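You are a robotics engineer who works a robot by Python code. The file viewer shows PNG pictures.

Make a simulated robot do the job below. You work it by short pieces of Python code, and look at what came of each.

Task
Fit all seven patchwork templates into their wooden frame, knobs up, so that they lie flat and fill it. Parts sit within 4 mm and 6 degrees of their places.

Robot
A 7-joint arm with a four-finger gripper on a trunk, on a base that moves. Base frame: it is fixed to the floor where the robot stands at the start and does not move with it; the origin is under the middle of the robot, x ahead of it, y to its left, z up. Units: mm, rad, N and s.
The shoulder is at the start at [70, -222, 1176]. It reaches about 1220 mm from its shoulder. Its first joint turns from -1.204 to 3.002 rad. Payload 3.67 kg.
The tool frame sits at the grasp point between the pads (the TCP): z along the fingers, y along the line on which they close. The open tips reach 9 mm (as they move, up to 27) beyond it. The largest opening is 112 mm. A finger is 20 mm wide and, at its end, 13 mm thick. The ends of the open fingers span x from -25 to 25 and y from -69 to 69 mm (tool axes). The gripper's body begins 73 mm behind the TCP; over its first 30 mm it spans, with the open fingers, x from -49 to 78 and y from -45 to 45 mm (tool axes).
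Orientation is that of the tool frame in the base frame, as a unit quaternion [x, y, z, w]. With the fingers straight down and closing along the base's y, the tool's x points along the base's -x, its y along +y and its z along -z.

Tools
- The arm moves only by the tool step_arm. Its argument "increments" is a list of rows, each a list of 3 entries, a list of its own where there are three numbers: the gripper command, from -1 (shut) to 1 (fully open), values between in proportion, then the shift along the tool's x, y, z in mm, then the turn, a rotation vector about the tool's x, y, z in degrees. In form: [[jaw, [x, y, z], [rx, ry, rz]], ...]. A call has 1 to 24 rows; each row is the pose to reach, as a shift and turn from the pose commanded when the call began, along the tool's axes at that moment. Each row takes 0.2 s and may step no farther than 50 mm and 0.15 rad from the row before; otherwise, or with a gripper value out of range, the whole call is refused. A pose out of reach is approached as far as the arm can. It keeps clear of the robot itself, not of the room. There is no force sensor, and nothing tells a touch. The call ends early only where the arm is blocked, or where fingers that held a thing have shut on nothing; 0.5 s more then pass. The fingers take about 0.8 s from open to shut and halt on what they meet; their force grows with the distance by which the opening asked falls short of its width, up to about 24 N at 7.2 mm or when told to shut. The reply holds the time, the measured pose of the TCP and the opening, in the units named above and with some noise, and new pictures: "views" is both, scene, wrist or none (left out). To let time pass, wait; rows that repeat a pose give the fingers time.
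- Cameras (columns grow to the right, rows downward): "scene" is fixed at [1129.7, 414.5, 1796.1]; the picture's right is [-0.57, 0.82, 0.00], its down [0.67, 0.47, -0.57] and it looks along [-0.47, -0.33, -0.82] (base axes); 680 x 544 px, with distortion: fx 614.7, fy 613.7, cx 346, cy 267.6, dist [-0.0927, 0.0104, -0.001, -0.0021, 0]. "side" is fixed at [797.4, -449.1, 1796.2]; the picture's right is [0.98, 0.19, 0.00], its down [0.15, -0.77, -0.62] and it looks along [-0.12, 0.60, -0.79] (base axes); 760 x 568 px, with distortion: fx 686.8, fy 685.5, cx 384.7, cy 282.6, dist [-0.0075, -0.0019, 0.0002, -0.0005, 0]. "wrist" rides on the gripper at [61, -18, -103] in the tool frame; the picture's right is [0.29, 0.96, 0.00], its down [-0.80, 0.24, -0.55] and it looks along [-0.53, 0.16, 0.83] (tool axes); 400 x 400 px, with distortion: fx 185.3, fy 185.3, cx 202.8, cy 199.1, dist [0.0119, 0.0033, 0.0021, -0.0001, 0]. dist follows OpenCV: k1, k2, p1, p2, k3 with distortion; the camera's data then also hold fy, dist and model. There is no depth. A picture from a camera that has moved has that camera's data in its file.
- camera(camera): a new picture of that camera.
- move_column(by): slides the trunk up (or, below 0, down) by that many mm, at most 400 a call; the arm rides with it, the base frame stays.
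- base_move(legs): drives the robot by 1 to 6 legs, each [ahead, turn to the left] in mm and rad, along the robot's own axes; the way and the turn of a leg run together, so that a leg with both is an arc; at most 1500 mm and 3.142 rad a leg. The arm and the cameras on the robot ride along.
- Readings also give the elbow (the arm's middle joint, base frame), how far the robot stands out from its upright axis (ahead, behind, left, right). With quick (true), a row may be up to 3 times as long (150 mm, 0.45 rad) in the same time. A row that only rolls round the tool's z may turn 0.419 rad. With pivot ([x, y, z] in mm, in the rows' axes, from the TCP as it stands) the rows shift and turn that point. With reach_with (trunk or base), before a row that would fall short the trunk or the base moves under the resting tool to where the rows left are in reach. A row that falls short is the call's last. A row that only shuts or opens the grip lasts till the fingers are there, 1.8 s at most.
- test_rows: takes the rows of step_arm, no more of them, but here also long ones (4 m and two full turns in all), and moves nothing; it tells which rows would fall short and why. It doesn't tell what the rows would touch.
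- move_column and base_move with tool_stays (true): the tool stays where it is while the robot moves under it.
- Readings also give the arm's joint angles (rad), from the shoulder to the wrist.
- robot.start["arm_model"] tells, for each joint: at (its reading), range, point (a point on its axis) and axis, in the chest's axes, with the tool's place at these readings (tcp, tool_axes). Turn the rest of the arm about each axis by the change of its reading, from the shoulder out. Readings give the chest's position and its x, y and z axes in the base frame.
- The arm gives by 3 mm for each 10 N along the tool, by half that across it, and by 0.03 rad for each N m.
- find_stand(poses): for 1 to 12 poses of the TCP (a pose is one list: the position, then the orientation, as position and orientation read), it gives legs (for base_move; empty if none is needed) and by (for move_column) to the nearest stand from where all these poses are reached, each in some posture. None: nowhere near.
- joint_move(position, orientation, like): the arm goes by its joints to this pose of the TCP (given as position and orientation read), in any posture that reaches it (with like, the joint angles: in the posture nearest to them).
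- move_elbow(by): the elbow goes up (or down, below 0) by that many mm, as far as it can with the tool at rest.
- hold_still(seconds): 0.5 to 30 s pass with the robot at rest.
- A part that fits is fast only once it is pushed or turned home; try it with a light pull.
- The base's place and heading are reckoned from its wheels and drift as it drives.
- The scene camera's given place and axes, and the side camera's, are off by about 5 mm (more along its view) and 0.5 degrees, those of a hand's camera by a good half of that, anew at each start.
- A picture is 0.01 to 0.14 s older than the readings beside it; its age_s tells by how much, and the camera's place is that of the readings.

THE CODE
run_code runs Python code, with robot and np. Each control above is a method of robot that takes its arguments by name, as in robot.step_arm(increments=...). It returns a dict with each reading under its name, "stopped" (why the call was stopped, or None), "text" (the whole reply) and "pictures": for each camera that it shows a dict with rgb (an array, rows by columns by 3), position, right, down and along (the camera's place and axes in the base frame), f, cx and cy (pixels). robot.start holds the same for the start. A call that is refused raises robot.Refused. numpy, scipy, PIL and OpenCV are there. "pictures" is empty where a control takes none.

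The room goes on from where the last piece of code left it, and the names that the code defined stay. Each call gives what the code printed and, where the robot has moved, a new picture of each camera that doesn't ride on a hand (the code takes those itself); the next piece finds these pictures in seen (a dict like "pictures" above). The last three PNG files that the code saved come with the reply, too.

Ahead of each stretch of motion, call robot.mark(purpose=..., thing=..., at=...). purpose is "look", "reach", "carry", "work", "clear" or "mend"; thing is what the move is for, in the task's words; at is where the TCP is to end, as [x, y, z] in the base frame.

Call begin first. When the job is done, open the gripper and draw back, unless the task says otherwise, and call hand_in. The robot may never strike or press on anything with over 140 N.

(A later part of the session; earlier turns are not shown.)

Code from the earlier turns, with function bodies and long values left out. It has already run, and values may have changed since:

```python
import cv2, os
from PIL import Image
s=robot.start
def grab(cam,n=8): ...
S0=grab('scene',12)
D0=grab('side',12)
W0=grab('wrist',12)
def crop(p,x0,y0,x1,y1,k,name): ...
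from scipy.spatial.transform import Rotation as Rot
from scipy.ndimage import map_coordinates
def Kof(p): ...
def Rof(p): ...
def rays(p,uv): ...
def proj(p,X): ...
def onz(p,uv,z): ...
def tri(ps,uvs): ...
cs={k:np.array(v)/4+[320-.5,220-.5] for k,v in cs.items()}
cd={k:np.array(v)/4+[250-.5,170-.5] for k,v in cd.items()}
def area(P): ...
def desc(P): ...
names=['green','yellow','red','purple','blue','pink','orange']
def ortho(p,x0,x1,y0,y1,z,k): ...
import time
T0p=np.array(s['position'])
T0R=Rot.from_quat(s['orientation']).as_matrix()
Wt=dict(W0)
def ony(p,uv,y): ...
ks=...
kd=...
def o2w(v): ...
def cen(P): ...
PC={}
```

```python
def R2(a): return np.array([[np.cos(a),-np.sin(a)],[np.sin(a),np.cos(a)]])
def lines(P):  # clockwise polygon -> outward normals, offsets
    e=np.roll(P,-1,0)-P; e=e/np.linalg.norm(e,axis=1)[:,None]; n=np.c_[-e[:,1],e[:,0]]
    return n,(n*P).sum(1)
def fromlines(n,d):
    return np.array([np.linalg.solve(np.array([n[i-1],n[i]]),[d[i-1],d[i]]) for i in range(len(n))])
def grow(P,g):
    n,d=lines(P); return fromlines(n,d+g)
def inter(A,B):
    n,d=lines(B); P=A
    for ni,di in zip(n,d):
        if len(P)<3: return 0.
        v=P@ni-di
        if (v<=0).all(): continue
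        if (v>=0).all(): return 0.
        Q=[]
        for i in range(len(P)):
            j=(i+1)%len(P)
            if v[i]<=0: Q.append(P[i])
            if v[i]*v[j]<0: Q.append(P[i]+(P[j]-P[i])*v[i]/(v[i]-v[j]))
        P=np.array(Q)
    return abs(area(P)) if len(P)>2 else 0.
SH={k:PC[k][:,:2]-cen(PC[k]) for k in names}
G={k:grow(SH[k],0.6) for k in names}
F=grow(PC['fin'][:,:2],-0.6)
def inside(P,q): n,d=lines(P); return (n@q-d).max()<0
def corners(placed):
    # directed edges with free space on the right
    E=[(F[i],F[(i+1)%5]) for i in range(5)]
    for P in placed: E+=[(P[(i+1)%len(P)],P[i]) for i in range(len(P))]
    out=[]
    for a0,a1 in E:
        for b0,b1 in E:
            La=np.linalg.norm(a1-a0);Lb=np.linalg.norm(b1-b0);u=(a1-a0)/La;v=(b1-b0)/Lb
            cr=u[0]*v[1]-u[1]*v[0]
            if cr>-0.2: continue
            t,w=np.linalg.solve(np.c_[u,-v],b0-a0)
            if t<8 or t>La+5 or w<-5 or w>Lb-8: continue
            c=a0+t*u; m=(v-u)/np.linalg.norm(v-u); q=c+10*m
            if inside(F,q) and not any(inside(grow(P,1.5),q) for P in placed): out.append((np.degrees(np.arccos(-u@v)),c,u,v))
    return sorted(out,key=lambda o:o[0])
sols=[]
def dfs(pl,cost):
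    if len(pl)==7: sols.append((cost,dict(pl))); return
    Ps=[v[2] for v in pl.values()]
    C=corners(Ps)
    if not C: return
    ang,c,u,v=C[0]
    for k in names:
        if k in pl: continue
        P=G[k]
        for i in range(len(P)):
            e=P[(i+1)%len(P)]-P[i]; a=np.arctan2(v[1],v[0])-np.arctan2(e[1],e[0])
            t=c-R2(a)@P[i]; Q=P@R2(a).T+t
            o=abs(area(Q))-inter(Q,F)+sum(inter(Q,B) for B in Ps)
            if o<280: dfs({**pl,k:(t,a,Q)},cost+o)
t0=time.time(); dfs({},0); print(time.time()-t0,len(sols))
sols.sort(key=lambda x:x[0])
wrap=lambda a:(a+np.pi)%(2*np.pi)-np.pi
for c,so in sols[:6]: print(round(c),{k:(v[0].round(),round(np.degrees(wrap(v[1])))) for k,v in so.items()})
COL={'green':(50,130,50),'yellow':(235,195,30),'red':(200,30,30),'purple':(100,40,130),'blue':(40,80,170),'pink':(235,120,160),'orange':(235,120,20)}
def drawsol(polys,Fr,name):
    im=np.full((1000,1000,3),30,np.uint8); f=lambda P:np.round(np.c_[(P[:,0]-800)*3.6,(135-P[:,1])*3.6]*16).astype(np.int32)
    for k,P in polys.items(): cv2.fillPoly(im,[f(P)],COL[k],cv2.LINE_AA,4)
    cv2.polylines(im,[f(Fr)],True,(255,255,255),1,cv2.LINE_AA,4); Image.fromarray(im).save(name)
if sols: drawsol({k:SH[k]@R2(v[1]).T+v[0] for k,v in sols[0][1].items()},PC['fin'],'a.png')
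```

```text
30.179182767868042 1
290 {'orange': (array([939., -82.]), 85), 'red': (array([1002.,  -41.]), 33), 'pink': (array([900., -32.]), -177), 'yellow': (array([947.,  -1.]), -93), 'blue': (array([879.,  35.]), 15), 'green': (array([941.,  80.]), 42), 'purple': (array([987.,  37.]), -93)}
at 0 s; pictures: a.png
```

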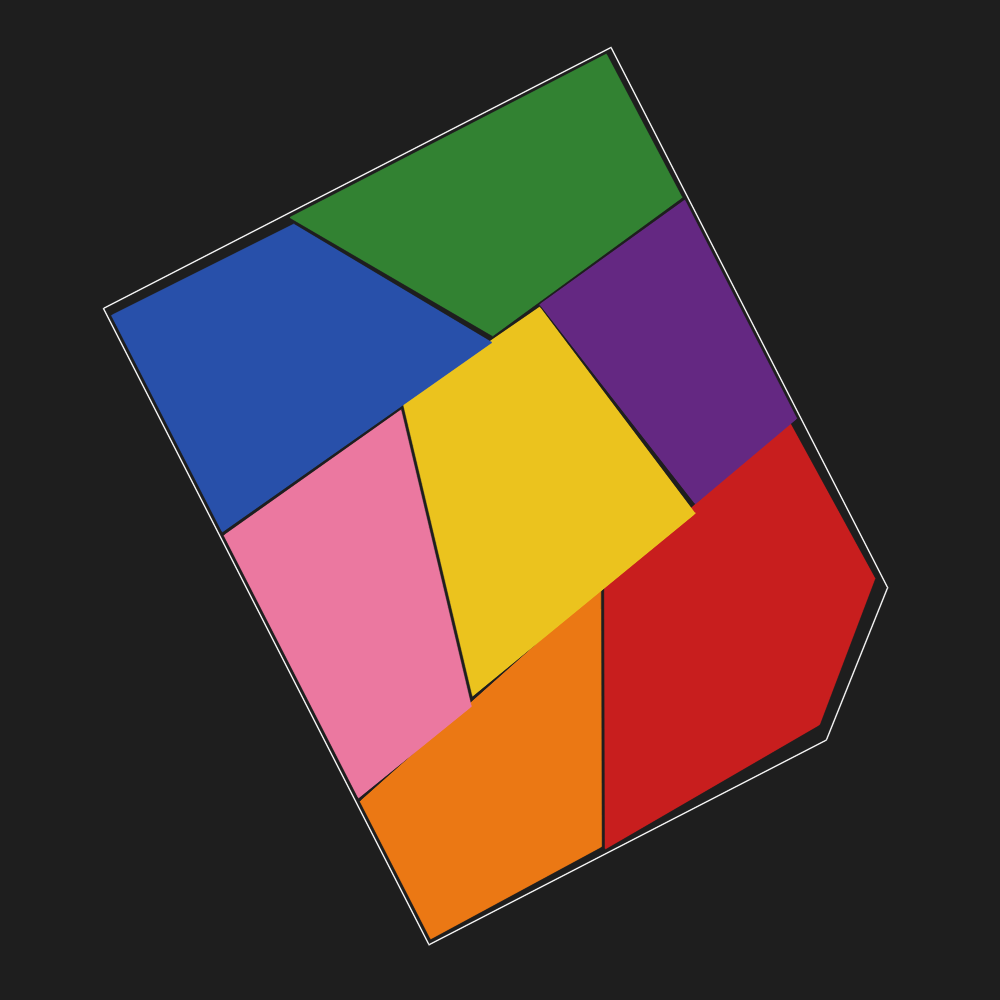

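```python
SOL=sols[0][1]
def profile(p,A,B,rng=np.arange(-4,4.01,0.5),f0=.2,f1=.8):
    ts=np.linspace(f0,f1,40); X=A+ts[:,None]*(B-A)
    e=(B-A)/np.linalg.norm(B-A); n=np.array([-e[1],e[0],0])
    uv=proj(p,X); tg=proj(p,X+e)-uv; tg/=np.linalg.norm(tg,axis=1)[:,None]
    nn=np.c_[-tg[:,1],tg[:,0]]; nn*=np.sign(((proj(p,X+n)-uv)*nn).sum(1))[:,None]
    w=((proj(p,X-[0,0,1])-uv)*nn).sum(1).mean()
    q=uv[:,None]+rng[None,:,None]*nn[:,None]
    return np.stack([map_coordinates(p['rgb'][...,c],[q[...,1],q[...,0]],order=3).mean(0) for c in range(3)]),w
np.set_printoptions(linewidth=200)
for p,c in ((S0,cs),(D0,cd)):
    P=onz(p,c['yellow'],896)
    for i in range(4):
        pr,w=profile(p,P[i],P[(i+1)%4]); print(i,round(w,2)); print(pr.round().astype(int))
crop(D0,335,275,480,340,9,'a.png'); crop(S0,360,285,500,410,9,'b.png')
```

```text
0 -0.31
[[232 231 231 230 228 226 225 226 229 232 231 229 227 226 226 227 227]
 [187 187 187 187 186 186 188 193 201 208 211 212 211 211 212 212 213]
 [ 49  50  51  54  59  70  87 110 137 162 179 188 192 195 196 197 197]]
1 -0.1
[[230 230 230 230 229 227 223 220 221 227 230 230 227 226 226 226 227]
 [186 186 186 186 185 184 182 183 189 199 207 210 210 210 210 211 212]
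 [ 50  50  50  52  55  60  70  86 111 141 166 181 189 192 195 196 197]]
2 0.28
[[231 232 232 231 231 233 231 209 169 138 145 181 213 224 222 221 221]
 [188 188 189 188 189 193 193 175 138 112 122 161 195 208 207 206 207]
 [ 55  56  57  59  63  73  84  81  62  53  80 131 173 190 191 191 192]]
3 -0.08
[[226 226 225 224 222 219 215 212 210 209 207 205 204 203 204 204 204]
 [181 180 180 179 178 176 176 178 181 184 185 186 186 186 187 187 187]
 [ 46  46  47  49  55  65  79 100 122 142 156 164 168 170 171 172 171]]
0 0.16
[[229 229 229 229 229 228 222 203 181 177 189 199 200 199 201 204 207]
 [185 185 185 185 185 186 182 166 149 150 166 180 183 183 185 189 192]
 [ 44  44  44  45  50  58  67  69  72  93 127 152 162 166 169 172 175]]
1 -0.34
[[229 229 229 229 228 226 223 220 222 226 228 227 223 222 221 222 222]
 [185 185 185 184 184 183 182 183 189 198 206 207 207 206 207 207 208]
 [ 42  42  42  43  46  52  61  78 104 134 159 174 182 186 189 190 190]]
2 -0.23
[[230 230 230 230 229 226 223 220 222 225 227 224 222 221 221 221 222]
 [185 185 185 185 185 184 183 183 189 198 204 205 205 206 206 207 208]
 [ 42  42  42  44  47  53  64  82 108 137 160 175 182 186 189 190 191]]
3 0.35
[[225 225 225 224 223 225 226 206 157 107  98 126 159 174 176 176 182]
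 [179 179 179 179 178 182 186 170 125  80  75 108 143 159 162 162 167]
 [ 37  38  38  39  43  54  69  70  44  19  31  76 120 141 146 148 153]]
at 0 s; pictures: a.png, b.png
```

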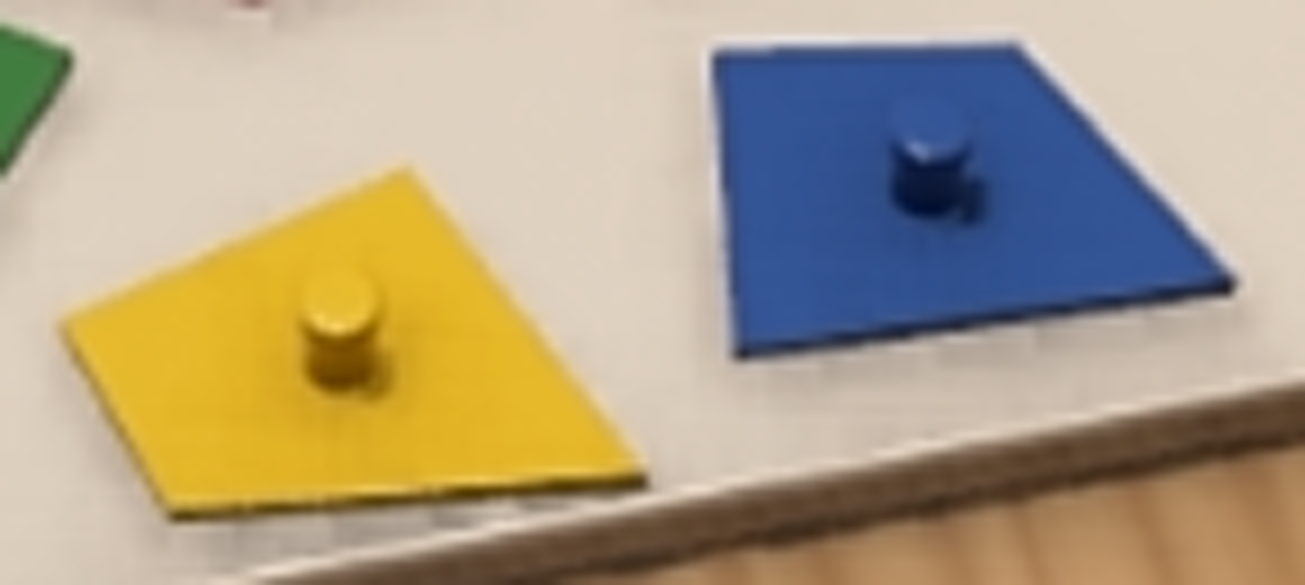

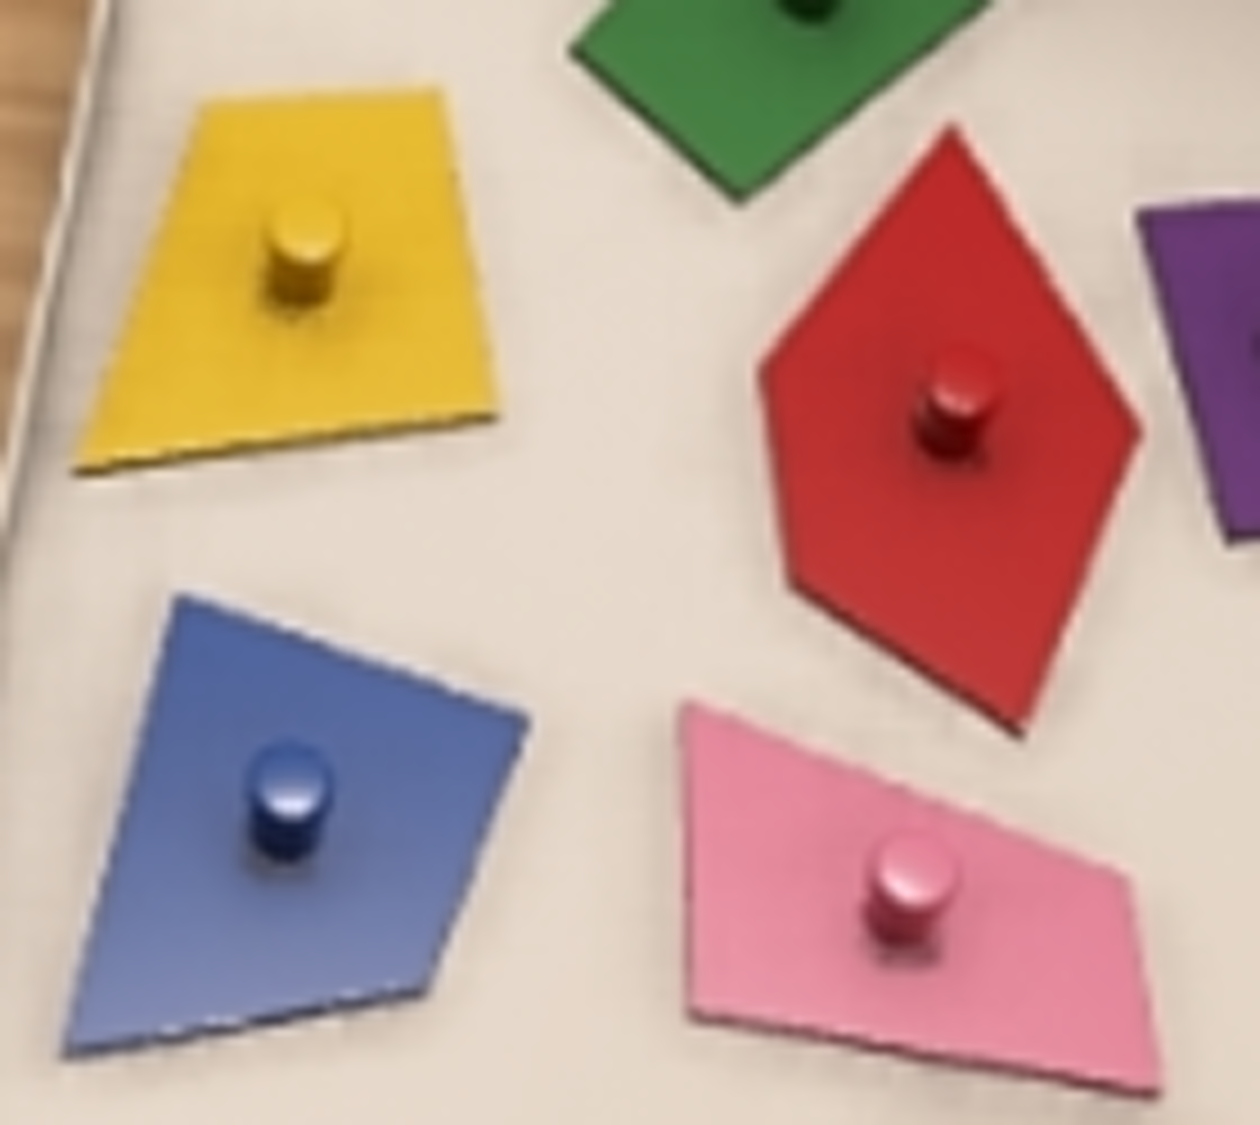

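```python
from scipy.ndimage import gaussian_filter1d
from scipy.sparse import lil_matrix
PAR={};PRI={}
def addpar(n,v,sig=None,mu=None):
    PAR[n]=np.array(v,float).ravel()
    PRI[n]=(PAR[n].copy() if mu is None else np.array(mu,float),np.broadcast_to(np.array(sig if sig is not None else 1e3,float),PAR[n].shape).copy())
dg=np.pi/180
NOM={'scene':S0,'side':D0,'wrist':dict(Wt,position=np.array([61,-18.3,-103.]))}
NR={k:Rof(v) for k,v in NOM.items()}
for c in ('scene','side'): addpar(c,np.zeros(6),[4,4,8,.4*dg,.4*dg,.4*dg])
addpar('wrist',np.zeros(6),[2.5,2.5,4,.3*dg,.3*dg,.3*dg])
for c in NOM: addpar('bias_'+c,[0],.2)
addpar('ztray',[896,0,0],[30,.0005,.0005]); addpar('th',[4],2); addpar('zf',[904,0,0],[30,.0005,.0005])
def pol2par(P): n,d=lines(P); return np.r_[np.arctan2(n[:,1],n[:,0]),d]
def par2pol(v): m=len(v)//2; return fromlines(np.c_[np.cos(v[:m]),np.sin(v[:m])],v[m:])
for k in names:
    m=len(SH[k]); addpar('sh_'+k,pol2par(SH[k]),[.1]*m+[3]*m); addpar('tray_'+k,np.r_[cen(PC[k]),0],[30,30,1e-5])
# frame: corner 0, heading, length, width, cut a, cut b
e=PC['fin'][1]-PC['fin'][0]
addpar('frame',np.r_[PC['fin'][0,:2],np.arctan2(e[1],e[0]),198.4,159,30.1,34.6],[30,30,.1,5,5,5,5])
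def framepol(v): return np.array([[0,0],[v[3],0],[v[3],-v[4]],[v[5],-v[4]],[0,-v[4]+v[6]]])@R2(v[2]).T+v[:2]
VIEWS={}
def rv(v): return cv2.Rodrigues(np.array(v,float))[0]
def toolpose(t,P=PAR): return TOOLS[t][0]+P['tool_'+t][:3], rv(P['tool_'+t][3:])@TOOLS[t][1]
TOOLS={}
def addtool(t,p,R): TOOLS[t]=(np.array(p,float),R); addpar('tool_'+t,np.zeros(6),[.5]*3+[.002]*3)
def campose(v,P=PAR):
    c,t=VIEWS[v]['cam'],VIEWS[v]['tool']; d=P[c]
    o=NOM[c]['position']+NR[c]@d[:3]; R=NR[c]@rv(d[3:])
    if c=='wrist':
        tp,tR=toolpose(t,P); o=tp+tR@o; R=tR@R
    return o,R
def cam(v):
    o,R=campose(v); return dict(VIEWS[v]['p'],position=o,right=R[:,0],down=R[:,1],along=R[:,2])
def addview(v,c,p,t=None): VIEWS[v]=dict(cam=c,p=p,tool=t)
def geom(inst,v=None,P=PAR):
    "top polygon in 3D and up vector"
    kind,k=inst[:2]; up=np.array([0,0,1.])
    if kind=='frame':
        Q=framepol(P['frame']); return np.c_[Q,P['zf'][0]+(Q-[940,0])@P['zf'][1:]],up
    L=par2pol(P['sh_'+k])
    if kind=='tray':
        q=P['tray_'+k]; Q=L@R2(q[2]).T+q[:2]; return np.c_[Q,P['ztray'][0]+(Q-[650,280])@P['ztray'][1:]],up
    if kind.startswith('set'):
        q=P[kind+'_'+k]; Q=L@R2(q[2]).T+q[:2]; return np.c_[Q,P['zf'][0]+P['dset'][0]+(Q-[940,0])@P['zf'][1:]],up
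    if kind.startswith('held'):
        q=P[kind+'_'+k]; tp,tR=toolpose(VIEWS[v]['tool'],P); M=tR@np.diag([-1,1,-1.]); Rr=rv([q[4],q[5],0])
        return tp+(np.c_[L@R2(q[2]).T,np.zeros(len(L))]@Rr.T+[q[0],q[1],q[3]])@M.T,M@Rr@up
def deps(o):
    v=VIEWS[o['v']]; kind,k=o['inst']; D=[v['cam'],'bias_'+v['cam'],'th']
    if v['cam']=='wrist' or kind.startswith('held'): D.append('tool_'+v['tool'])
    if kind=='frame': return D+['frame','zf']
    D+=['sh_'+k,kind+'_'+k]
    if kind=='tray': D.append('ztray')
    if kind.startswith('set'): D+=['zf','dset']
    return D
def resid(o,P=PAR):
    if 'fn' in o: return o['fn'](P)
    c,R=campose(o['v'],P); Q,up=geom(o['inst'],o['v'],P); i=o['i']
    A=Q[i]-up*P['th'][0]*o['lev'];B=Q[(i+1)%len(Q)]-up*P['th'][0]*o['lev']
    l=np.cross(A-c,B-c)@R; l=-l/np.hypot(l[0],l[1]); cm=VIEWS[o['v']]['cam']
    return ((o['n']@l)*NOM[cm]['f']-P['bias_'+cm][0]*o['pol'])/o['sig']
OBS={}
def solve(free=None,it=6,verbose=True):
    free=list(PAR) if free is None else free
    off={};n=0
    for k in free: off[k]=n;n+=len(PAR[k])
    obs=[(o,[d for d in (o['deps'] if 'fn' in o else deps(o)) if d in off]) for o in OBS.values()]; obs=[x for x in obs if x[1]]
    for _ in range(it):
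        H=np.zeros((n,n));g=np.zeros(n);rs=[]
        for k in free:
            ix=off[k]+np.arange(len(PAR[k])); H[ix,ix]+=1/PRI[k][1]**2; g[ix]+=(PAR[k]-PRI[k][0])/PRI[k][1]**2
        for o,D in obs:
            r=resid(o);J=[];ix=[]
            for d in D:
                for j in range(len(PAR[d])):
                    x=PAR[d][j];PAR[d][j]=x+1e-6;J.append((resid(o)-r)/1e-6);PAR[d][j]=x;ix.append(off[d]+j)
            J=np.array(J).T;w=np.ones(len(r)) if (_==0 or 'fn' in o) else 1/(1+(r/2.5)**2)
            H[np.ix_(ix,ix)]+=J.T@(J*w[:,None]);g[ix]+=J.T@(w*r);rs.append(r)
        dx=-np.linalg.solve(H,g)
        for k in free: PAR[k]+=dx[off[k]:off[k]+len(PAR[k])]
    global SD,COV,OFF
    COV=np.linalg.inv(H);OFF=off;sd=np.sqrt(np.diag(COV));SD={k:sd[off[k]:off[k]+len(PAR[k])] for k in free}
    rs=np.concatenate(rs)
    if verbose: print('n',len(rs),'rms',np.sqrt((rs**2).mean()).round(2),'med',np.median(abs(rs)).round(2))
LUM=np.array([.299,.587,.114])
def edgesamples(p,A,B,up,rad,margin=4,step=1.):
    L=np.linalg.norm(B-A); e=(B-A)/L; n=np.cross(up,e)
    Lp=np.linalg.norm(np.diff(proj(p,[A,B]),axis=0)); m=int(np.clip(Lp/step,8,250))
    X=A+np.linspace(margin,L-margin,m)[:,None]*e
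    uv=proj(p,X); tg=proj(p,X+e)-uv; tg/=np.linalg.norm(tg,axis=1)[:,None]
    nn=np.c_[-tg[:,1],tg[:,0]]; nn*=np.sign(((proj(p,X+n)-uv)*nn).sum(1))[:,None]
    w=((proj(p,X-up)-uv)*nn).sum(1)
    rng=np.arange(-rad-3,rad+3.01,.25); q=uv[:,None]+rng[None,:,None]*nn[:,None]
    h,wd=p['rgb'].shape[:2]; ok=(q[...,0].min(1)>1)&(q[...,1].min(1)>1)&(q[...,0].max(1)<wd-2)&(q[...,1].max(1)<h-2)&((X-p['position'])@p['along']>20)
    pr=np.stack([cv2.remap(p['rgb'][...,c].astype(np.float32),q[...,0].astype(np.float32),q[...,1].astype(np.float32),cv2.INTER_CUBIC) for c in range(3)],-1)
    return X,uv,nn,w,rng,pr,ok
def peak(sig,rng,rad):
    g=gaussian_filter1d(sig,2.,axis=1,order=1)*4; gm=np.where(abs(rng)[None]<=rad,g,-1e9); j=gm.argmax(1); a=np.arange(len(j))
    y0,y1,y2=g[a,j-1],g[a,j],g[a,j+1]; den=y0-2*y1+y2
    d=np.where(den<-1e-9,.5*(y0-y2)/np.minimum(den,-1e-9),9)
    return rng[j]+.25*np.clip(d,-1,1),np.where(abs(d)<=.6,y1,0),j
def store(key,v,inst,i,lev,pol,p,pts,sig,minn=8):
    OBS.pop(key,None)
    if len(pts)<minn: return
    N=cv2.undistortPointsIter(pts.reshape(-1,1,2),Kof(p),np.array(p['dist']),None,None,(3,30,1e-10)).reshape(-1,2)
    rs=np.random.RandomState(0);best=None
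    for _ in range(60):
        a,b=N[rs.choice(len(N),2,replace=False)];t=(b-a)/np.linalg.norm(b-a);k=abs((N-a)@[-t[1],t[0]])*p['f']<.55
        if best is None or k.sum()>best.sum(): best=k
    if best.sum()<minn: return
    for _ in range(2):
        m=N[best].mean(0);t=np.linalg.svd(N[best]-m,full_matrices=False)[2][0];best=abs((N-m)@[-t[1],t[0]])*p['f']<.7
    sd=((N[best]-m)@t).std()
    OBS[key]=dict(v=v,inst=inst,i=i,lev=lev,pol=pol,n=np.c_[[m-sd*t,m+sd*t],[1,1]],sig=sig*np.sqrt(1+15/best.sum()),pts=pts[best])
def meas_tray(v,k,rad=2.5,mask=None):
    p=cam(v);inst=('tray',k);Q,up=geom(inst,v)
    for i in range(len(Q)):
        X,uv,nn,w,rng,pr,ok=edgesamples(p,Q[i],Q[(i+1)%len(Q)],up,rad)
        near=w.mean()>0
        wt=LUM if k not in('yellow','orange') else np.array([.15,.35,.5])
        d,g,j=peak(pr@wt,rng,rad);a=np.arange(len(j))
        out=pr[a,j+10];ins=pr[a,j-10]
        ok&=(g>8)&(out.min(1)>125)&(ins.max(1)>45)
        if mask is not None: ok&=~mask[np.clip(uv[:,1].round().astype(int),0,mask.shape[0]-1),np.clip(uv[:,0].round().astype(int),0,mask.shape[1]-1)]
        store((v,inst,i),v,inst,i,1. if near else 0.,1,p,(uv+d[:,None]*nn)[ok],.15)
def meas_frame(v,rad=2.5,mask=None,sig=.15):
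    p=cam(v);inst=('frame','');Q,up=geom(inst,v)
    for i in range(5):
        X,uv,nn,w,rng,pr,ok=edgesamples(p,Q[i],Q[(i+1)%5],up,rad)
        d,g,j=peak(pr@LUM,rng,rad);a=np.arange(len(j));out=pr[a,j+10]
        ok&=(g>12)&(out[:,0]>120)&(out[:,0]-out[:,2]>40)
        if mask is not None: ok&=~mask[np.clip(uv[:,1].round().astype(int),0,mask.shape[0]-1),np.clip(uv[:,0].round().astype(int),0,mask.shape[1]-1)]
        store((v,inst,i),v,inst,i,0.,1,p,(uv+d[:,None]*nn)[ok],sig)
addtool('t0',T0p+[0,-1,-.3],np.diag([-1,1,-1.]))
addview('S0','scene',S0,'t0');addview('D0','side',D0,'t0');addview('W0','wrist',W0,'t0')
# start from the hand-picked corners
def ptobs(v,inst,i,uv,sig):
    def fn(P):
        return (proj(cam(v),geom(inst,v)[0][i])[0]-uv)/sig
    return dict(fn=fn,deps=deps(dict(v=v,inst=inst)))
cw={'green':[(137,738),(75,552),(362,632),(329,760)],'purple':[(241,438),(149,324),(321,219),(398,298)],'blue':[(756,755),(702,561),(878,524),(1012,660)],'orange':[(795,266),(703,133),(819,60),(1010,243)]}
for k in names+['fin']:
    inst=('tray',k) if k in names else ('frame','')
    for i in range(len(cs[k])):
        OBS['pt','S0',k,i]=ptobs('S0',inst,i,cs[k][i],.5);OBS['pt','D0',k,i]=ptobs('D0',inst,i,cd[k][i],.5)
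        if k in cw: OBS['pt','W0',k,i]=ptobs('W0',inst,i,proj(W0,o2w(cw[k][i]))[0],.6)
for k in names: OBS['cen',k]=dict(fn=(lambda P,k=k:cen(par2pol(P['sh_'+k]))/.01),deps=['sh_'+k])
solve(it=3)
for key in [q for q in OBS if q[0]=='pt']: del OBS[key]
for _ in range(2):
    for v in VIEWS:
        for k in names: meas_tray(v,k)
        if v!='W0': meas_frame(v)
    solve(it=4)
def show(*ks):
    for k in ks:
        f=np.ones(len(PAR[k]))
        if k in NOM or k.startswith('tool'): f[3:]=1/dg
        if k.split('_')[0][:3] in('tra','set','hel','fra'): f[2]=1/dg
        if k.startswith('held'): f[4:]=1/dg
        print(k,PAR[k]*f,'+-',SD[k]*f if k in SD else '')
show('scene','side','wrist','bias_scene','bias_side','bias_wrist','ztray','zf','th','frame',*['tray_'+k for k in names])
def gapest():
    A=abs(area(framepol(PAR['frame'])));Ps=[par2pol(PAR['sh_'+k]) for k in names]
    per=sum(desc(P)[0].sum() for P in Ps)+desc(framepol(PAR['frame']))[0].sum()
    return 2*(A-sum(abs(area(P)) for P in Ps))/per
print('mean gap',gapest())
```

```text
n 182 rms 0.31 med 0.18
n 206 rms 0.54 med 0.27
n 206 rms 0.54 med 0.26
scene [ 2.22 -0.03 -3.54 -0.5  -0.39  0.33] +- [2.9  3.1  4.51 0.12 0.13 0.15]
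side [-1.2  -1.15  3.38 -0.08  0.03 -0.02] +- [3.06 2.79 4.93 0.09 0.13 0.14]
wrist [-1.53  0.12  0.88  0.2  -0.03  0.1 ] +- [2.26 2.25 2.8  0.18 0.18 0.18]
bias_scene [0.03] +- [0.12]
bias_side [-0.03] +- [0.11]
bias_wrist [-0.22] +- [0.07]
ztray [888.02  -0.     0.  ] +- [3.64 0.   0.  ]
zf [899.52   0.     0.  ] +- [3.54 0.   0.  ]
th [4.08] +- [0.34]
frame [ 923.48 -127.57  117.18  200.02  159.99   30.26   35.12] +- [2.91 2.89 0.18 1.08 0.9  0.44 0.51]
tray_green [546.05 225.83  -0.  ] +- [2.25 2.24 0.  ]
tray_yellow [656.41 178.04   0.  ] +- [2.25 2.21 0.  ]
tray_red [616.29 295.28   0.  ] +- [2.28 2.26 0.  ]
tray_purple [564.04 341.55   0.  ] +- [2.32 2.34 0.  ]
tray_blue [754.21 236.13   0.  ] +- [2.39 2.22 0.  ]
tray_pink [706.96 335.22   0.  ] +- [2.38 2.31 0.  ]
tray_orange [757.35 390.2    0.  ] +- [2.51 2.42 0.  ]
mean gap 0.8601425698693791
at 0 s; pictures: none, as the robot has not moved
```

```python
from scipy.interpolate import PchipInterpolator
RD=np.diag([-1,1,-1.])
def Rt(psi): return rv([0,0,psi*dg])@RD
CP=dict(p=np.array([423.6,331.4,1229.7]),psi=0.,jaw=1.,tilt=np.zeros(2))
LOG=[]
jw=lambda mm:-1+2*mm/112
def Rfull(psi,tilt): return rv([tilt[0],tilt[1],0])@Rt(psi)
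def mkrows(poses):
    R0=Rfull(CP['psi'],CP['tilt']);rows=[]
    for q in poses:
        p,psi,j=q[:3]; tilt=q[3] if len(q)>3 else CP['tilt']
        rows.append([float(j),[float(x) for x in R0.T@(np.array(p)-CP['p'])],[float(x) for x in Rot.from_matrix(R0.T@Rfull(psi,tilt)).as_rotvec(degrees=True)]])
    return rows
def run(poses):
    global LAST
    r=robot.step_arm(increments=mkrows(poses));q=poses[-1]
    CP.update(p=np.array(q[0],float),psi=q[1],jaw=q[2],tilt=np.array(q[3]) if len(q)>3 else CP['tilt'])
    LAST=r;LOG.append((dict(CP),r))
    Rm=Rot.from_quat(r['orientation']).as_matrix()
    print('rows',len(poses),'t',r['time'],'stopped',r['stopped'],'pos',r['position'],'err',np.array(r['position'])-CP['p'],'rot err',Rot.from_matrix(Rm@Rt(CP['psi']).T).as_rotvec(degrees=True),'gap',r['finger_gap'],'\n  q',r['joint angles'],'elbow',r['elbow'],'chest',r['chest position'])
    if r['stopped']: print(r['text']); raise RuntimeError('stopped')
    return r
def line(p,psi=None,jaw=None,vmax=42,nmin=1,tilt=None):
    psi=CP['psi'] if psi is None else psi; jaw=CP['jaw'] if jaw is None else jaw; p=np.array(p,float); tilt=CP['tilt'] if tilt is None else np.array(tilt)
    for n in range(nmin,25):
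        u=np.arange(n+1)/n; s_=u*u*(3-2*u); m=np.diff(s_).max()
        if m*np.linalg.norm(p-CP['p'])<=vmax and m*abs(psi-CP['psi'])*dg<=.145: break
    return [(CP['p']+x*(p-CP['p']),CP['psi']+x*(psi-CP['psi']),jaw,CP['tilt']+x*(tilt-CP['tilt'])) for x in s_[1:]]
def quat(psi): return list(Rot.from_matrix(Rt(psi)).as_quat())
PSI={'red':-50,'orange':-105,'green':-62,'blue':-40,'purple':-10,'pink':0,'yellow':-10}
for k in PSI:
    a=np.r_[PAR['tray_'+k][:2],915];b=np.r_[SOL[k][0]+[4,1],920];d=np.degrees(wrap(SOL[k][1]))
    ps=[(a+[0,0,60],PSI[k],0),(a,PSI[k],0),(a+[0,0,60],PSI[k],0),((a+b)/2+[0,0,60],PSI[k]+d/2,0),(b+[0,0,60],PSI[k]+d,0),(b,PSI[k]+d,0)]
    print(k,robot.test_rows(increments=mkrows(ps))['text'])
tgt=np.r_[PAR['tray_red'][:2],1030]
robot.mark(purpose='reach',thing='red patchwork template',at=[float(x) for x in np.r_[tgt[:2],915]])
run(line(tgt,PSI['red'],jw(36)))
HE=[]
def snap(n,fixed=True):
    t='t%d'%n;p=grab('wrist',8)
    tp=np.array(LAST['position']);tR=Rot.from_quat(LAST['orientation']).as_matrix()
    HE.append((tR.T@(p['position']-tp),tR.T@Rof(p)))
    addtool(t,tp,tR);addview('W%d'%n,'wrist',p,t);CMD[t]=dict(CP)
    if fixed: addview('S%d'%n,'scene',grab('scene',3),t);addview('D%d'%n,'side',grab('side',3),t)
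    print('cam in tool',HE[-1][0],Rot.from_matrix(NR['wrist'].T@HE[-1][1]).as_rotvec(degrees=True))
CMD={}
snap(1);crop(VIEWS['W1']['p'],0,0,400,400,3,'a.png')
```

```text
red every row is in reach
orange every row is in reach
green every row is in reach
blue every row is in reach
purple every row is in reach
pink every row is in reach
yellow every row is in reach
rows 10 t 2.5 stopped None pos [616.6, 295.9, 1030.5] err [0.31 0.62 0.5 ] rot err [0.1  0.21 0.2 ] gap 36.1 
  q [2.114, -0.089, 1.138, 1.581, 2.168, 1.152, -0.857] elbow [518.2, -140.7, 1430.3] chest [-0.3, -0.6, 1174.7]
cam in tool [  60.93  -20.23 -104.25] [0.11 0.06 0.02]
at 2 s; pictures: scene, side, a.png
```

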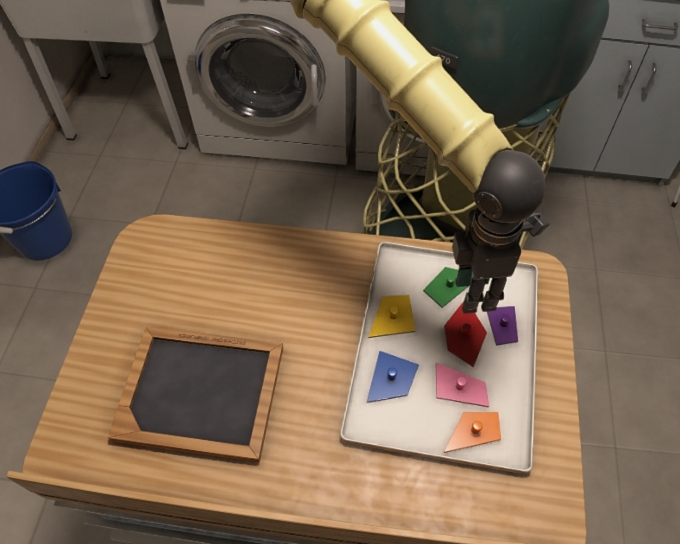

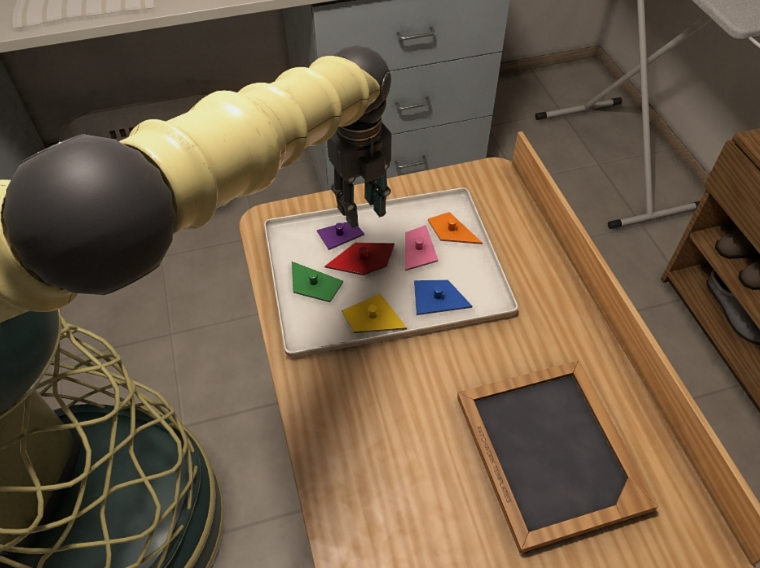

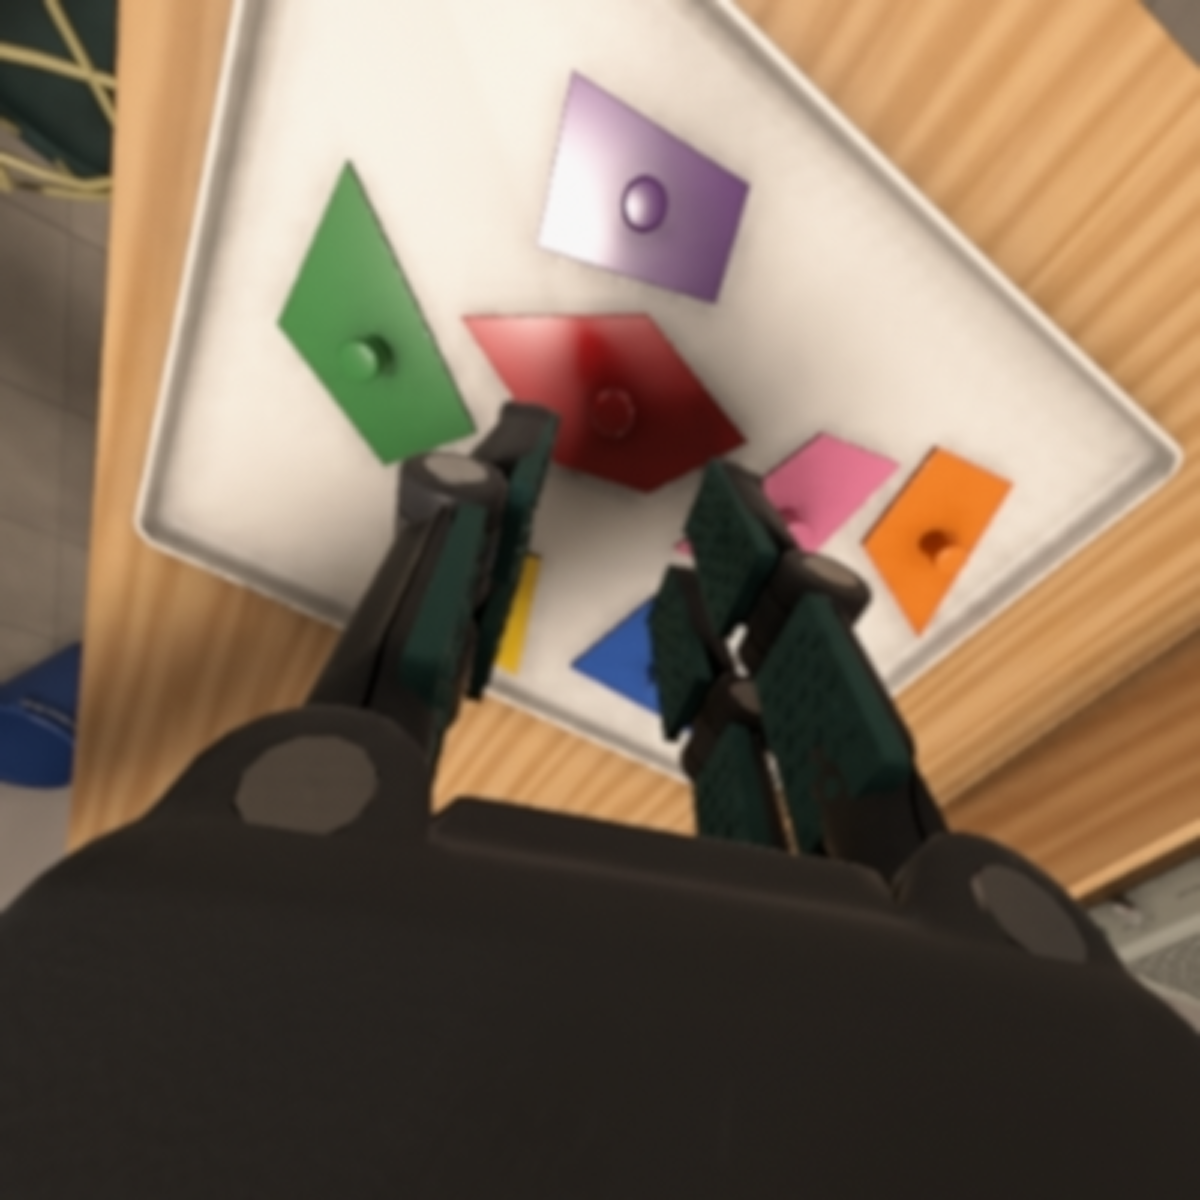

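```python
NOM['wrist']['position']=np.array([60.8,-18.2,-103.]);NR['wrist']=RD.T@Rof(W0)
def toolfrompic(p):
    tR=Rof(p)@NR['wrist'].T; return p['position']-tR@NOM['wrist']['position'],tR
AM=s['arm_model']
def fk(r):
    R=np.eye(3);t=np.zeros(3)
    for a,pt,q0,q in zip(AM['axis'],AM['point'],AM['at'],r['joint angles']):
        a=np.array(a)/np.linalg.norm(a);Ri=rv(a*(q-q0));t=t+R@(np.array(pt)-Ri@pt);R=R@Ri
    C=np.array(r['chest axes']).T
    return C@(R@AM['tcp']+t)+r['chest position'],C@R@np.array(AM['tool_axes']).T
for t,v,r_,psi in (('t0','W0',s,0),('t1','W1',LAST,-50)):
    tp,tR=toolfrompic(VIEWS[v]['p']);addtool(t,tp,tR)
    print(t,tp,Rot.from_matrix(tR@Rt(psi).T).as_rotvec(degrees=True),'fk',fk(r_)[0],Rot.from_matrix(fk(r_)[1]@Rt(psi).T).as_rotvec(degrees=True),r_['position'],r_['robot x, y, heading'])
def gmask(p,d=2):
    im=p['rgb'];m=(im.max(2)<100)&(im[...,0]<1.6*im[...,1])&(im[...,2]<1.3*im[...,1])
    m=cv2.morphologyEx(m.astype(np.uint8),cv2.MORPH_OPEN,np.ones((4,4),np.uint8))
    return cv2.dilate(m,np.ones((2*d+1,2*d+1),np.uint8))>0
def overlay(v,insts,name,box=None,k=3,gain=1):
    p=cam(v);h,w=p['rgb'].shape[:2];x0,y0,x1,y1=box or (0,0,w,h)
    im=cv2.resize(np.clip(255*(p['rgb'][y0:y1,x0:x1]/255)**(1/gain),0,255).astype(np.uint8),None,fx=k,fy=k,interpolation=cv2.INTER_CUBIC)
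    f=lambda uv:np.round((((uv-[x0,y0]+.5)*k-.5)*16).clip(-1e6,1e6)).astype(np.int32)
    for inst in insts:
        Q,up=geom(inst,v);X=np.concatenate([np.linspace(Q[i],Q[(i+1)%len(Q)],12) for i in range(len(Q))])
        if ((X-p['position'])@p['along']).min()>5: cv2.polylines(im,[f(proj(p,X))],True,(0,255,255),1,cv2.LINE_AA,4)
    for o in OBS.values():
        if o.get('v')==v and 'pts' in o:
            for q in f(o['pts'][::2]): cv2.circle(im,(int(q[0]),int(q[1])),20,(255,0,255) if o['lev'] else (0,0,255),-1,cv2.LINE_AA,4)
    Image.fromarray(im).save(name)
m=gmask(VIEWS['W1']['p'])
for rad in (6,3,2):
    for k in names: meas_tray('W1',k,rad,m)
    solve(it=4)
show('scene','side','wrist','bias_scene','bias_side','bias_wrist','ztray','zf','th','frame','tool_t0','tool_t1',*['tray_'+k for k in names]);print(gapest())
overlay('W1',[('tray',k) for k in names],'a.png')
def wristintool():
    d=PAR['wrist'];R=NR['wrist']@rv(d[3:]);return dict(W0,position=NOM['wrist']['position']+NR['wrist']@d[:3],right=R[:,0],down=R[:,1],along=R[:,2])
print(wristintool()['position'])
def cropg(p,x0,y0,x1,y1,k,name,g=1.8): crop(dict(rgb=255*(p['rgb']/255.)**(1/g)),x0,y0,x1,y1,k,name)
cropg(VIEWS['W1']['p'],110,110,320,290,6,'b.png');cropg(VIEWS['D1']['p'],310,130,410,240,10,'c.png')
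```

```text
t0 [ 423.8  330.6 1230.2] [0. 0. 0.] fk [ 423.2   331.27 1229.46] [ 0.08  0.06 -0.02] [423.6, 332.4, 1230.0] [0.2, 0.1, -0.003]
t1 [ 615.02  294.74 1031.75] [0.12 0.19 0.22] fk [ 615.45  294.72 1030.16] [0.07 0.21 0.25] [616.6, 295.9, 1030.5] [0.2, 0.1, -0.003]
n 246 rms 0.76 med 0.29
n 246 rms 0.76 med 0.28
n 246 rms 0.76 med 0.28
scene [ 3.43 -0.68 -0.41 -0.52 -0.32  0.29] +- [2.55 2.5  3.88 0.11 0.12 0.14]
side [-2.04 -3.37  7.98 -0.07  0.03 -0.03] +- [2.61 2.29 3.68 0.08 0.12 0.13]
wrist [ 0.65  0.48  1.76  0.12 -0.09  0.1 ] +- [1.39 1.78 2.35 0.12 0.14 0.16]
bias_scene [-0.19] +- [0.06]
bias_side [-0.22] +- [0.06]
bias_wrist [-0.34] +- [0.05]
ztray [889.56  -0.     0.  ] +- [2.89 0.   0.  ]
zf [901.02   0.     0.  ] +- [2.83 0.   0.  ]
th [4.02] +- [0.28]
frame [ 921.22 -124.72  117.19  199.74  159.94   30.32   35.2 ] +- [1.99 1.74 0.18 0.79 0.66 0.42 0.48]
tool_t0 [-0.1  -0.09  0.05 -0.    0.05  0.02] +- [0.49 0.49 0.48 0.1  0.1  0.09]
tool_t1 [ 0.17 -0.01 -0.06 -0.03 -0.02 -0.04] +- [0.48 0.49 0.48 0.1  0.1  0.09]
tray_green [545.53 227.53  -0.  ] +- [1.15 1.14 0.  ]
tray_yellow [655.36 179.89  -0.  ] +- [1.25 1.12 0.  ]
tray_red [615.01 296.57   0.  ] +- [1.26 1.28 0.  ]
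tray_purple [563.29 342.69   0.  ] +- [1.27 1.37 0.  ]
tray_blue [752.8  237.74   0.  ] +- [1.46 1.29 0.  ]
tray_pink [705.64 336.44   0.  ] +- [1.44 1.42 0.  ]
tray_orange [755.65 391.32   0.  ] +- [1.62 1.59 0.  ]
0.43417251528618894
[  59.67  -17.18 -101.8 ]
at 2 s; pictures: a.png, b.png, c.png
```

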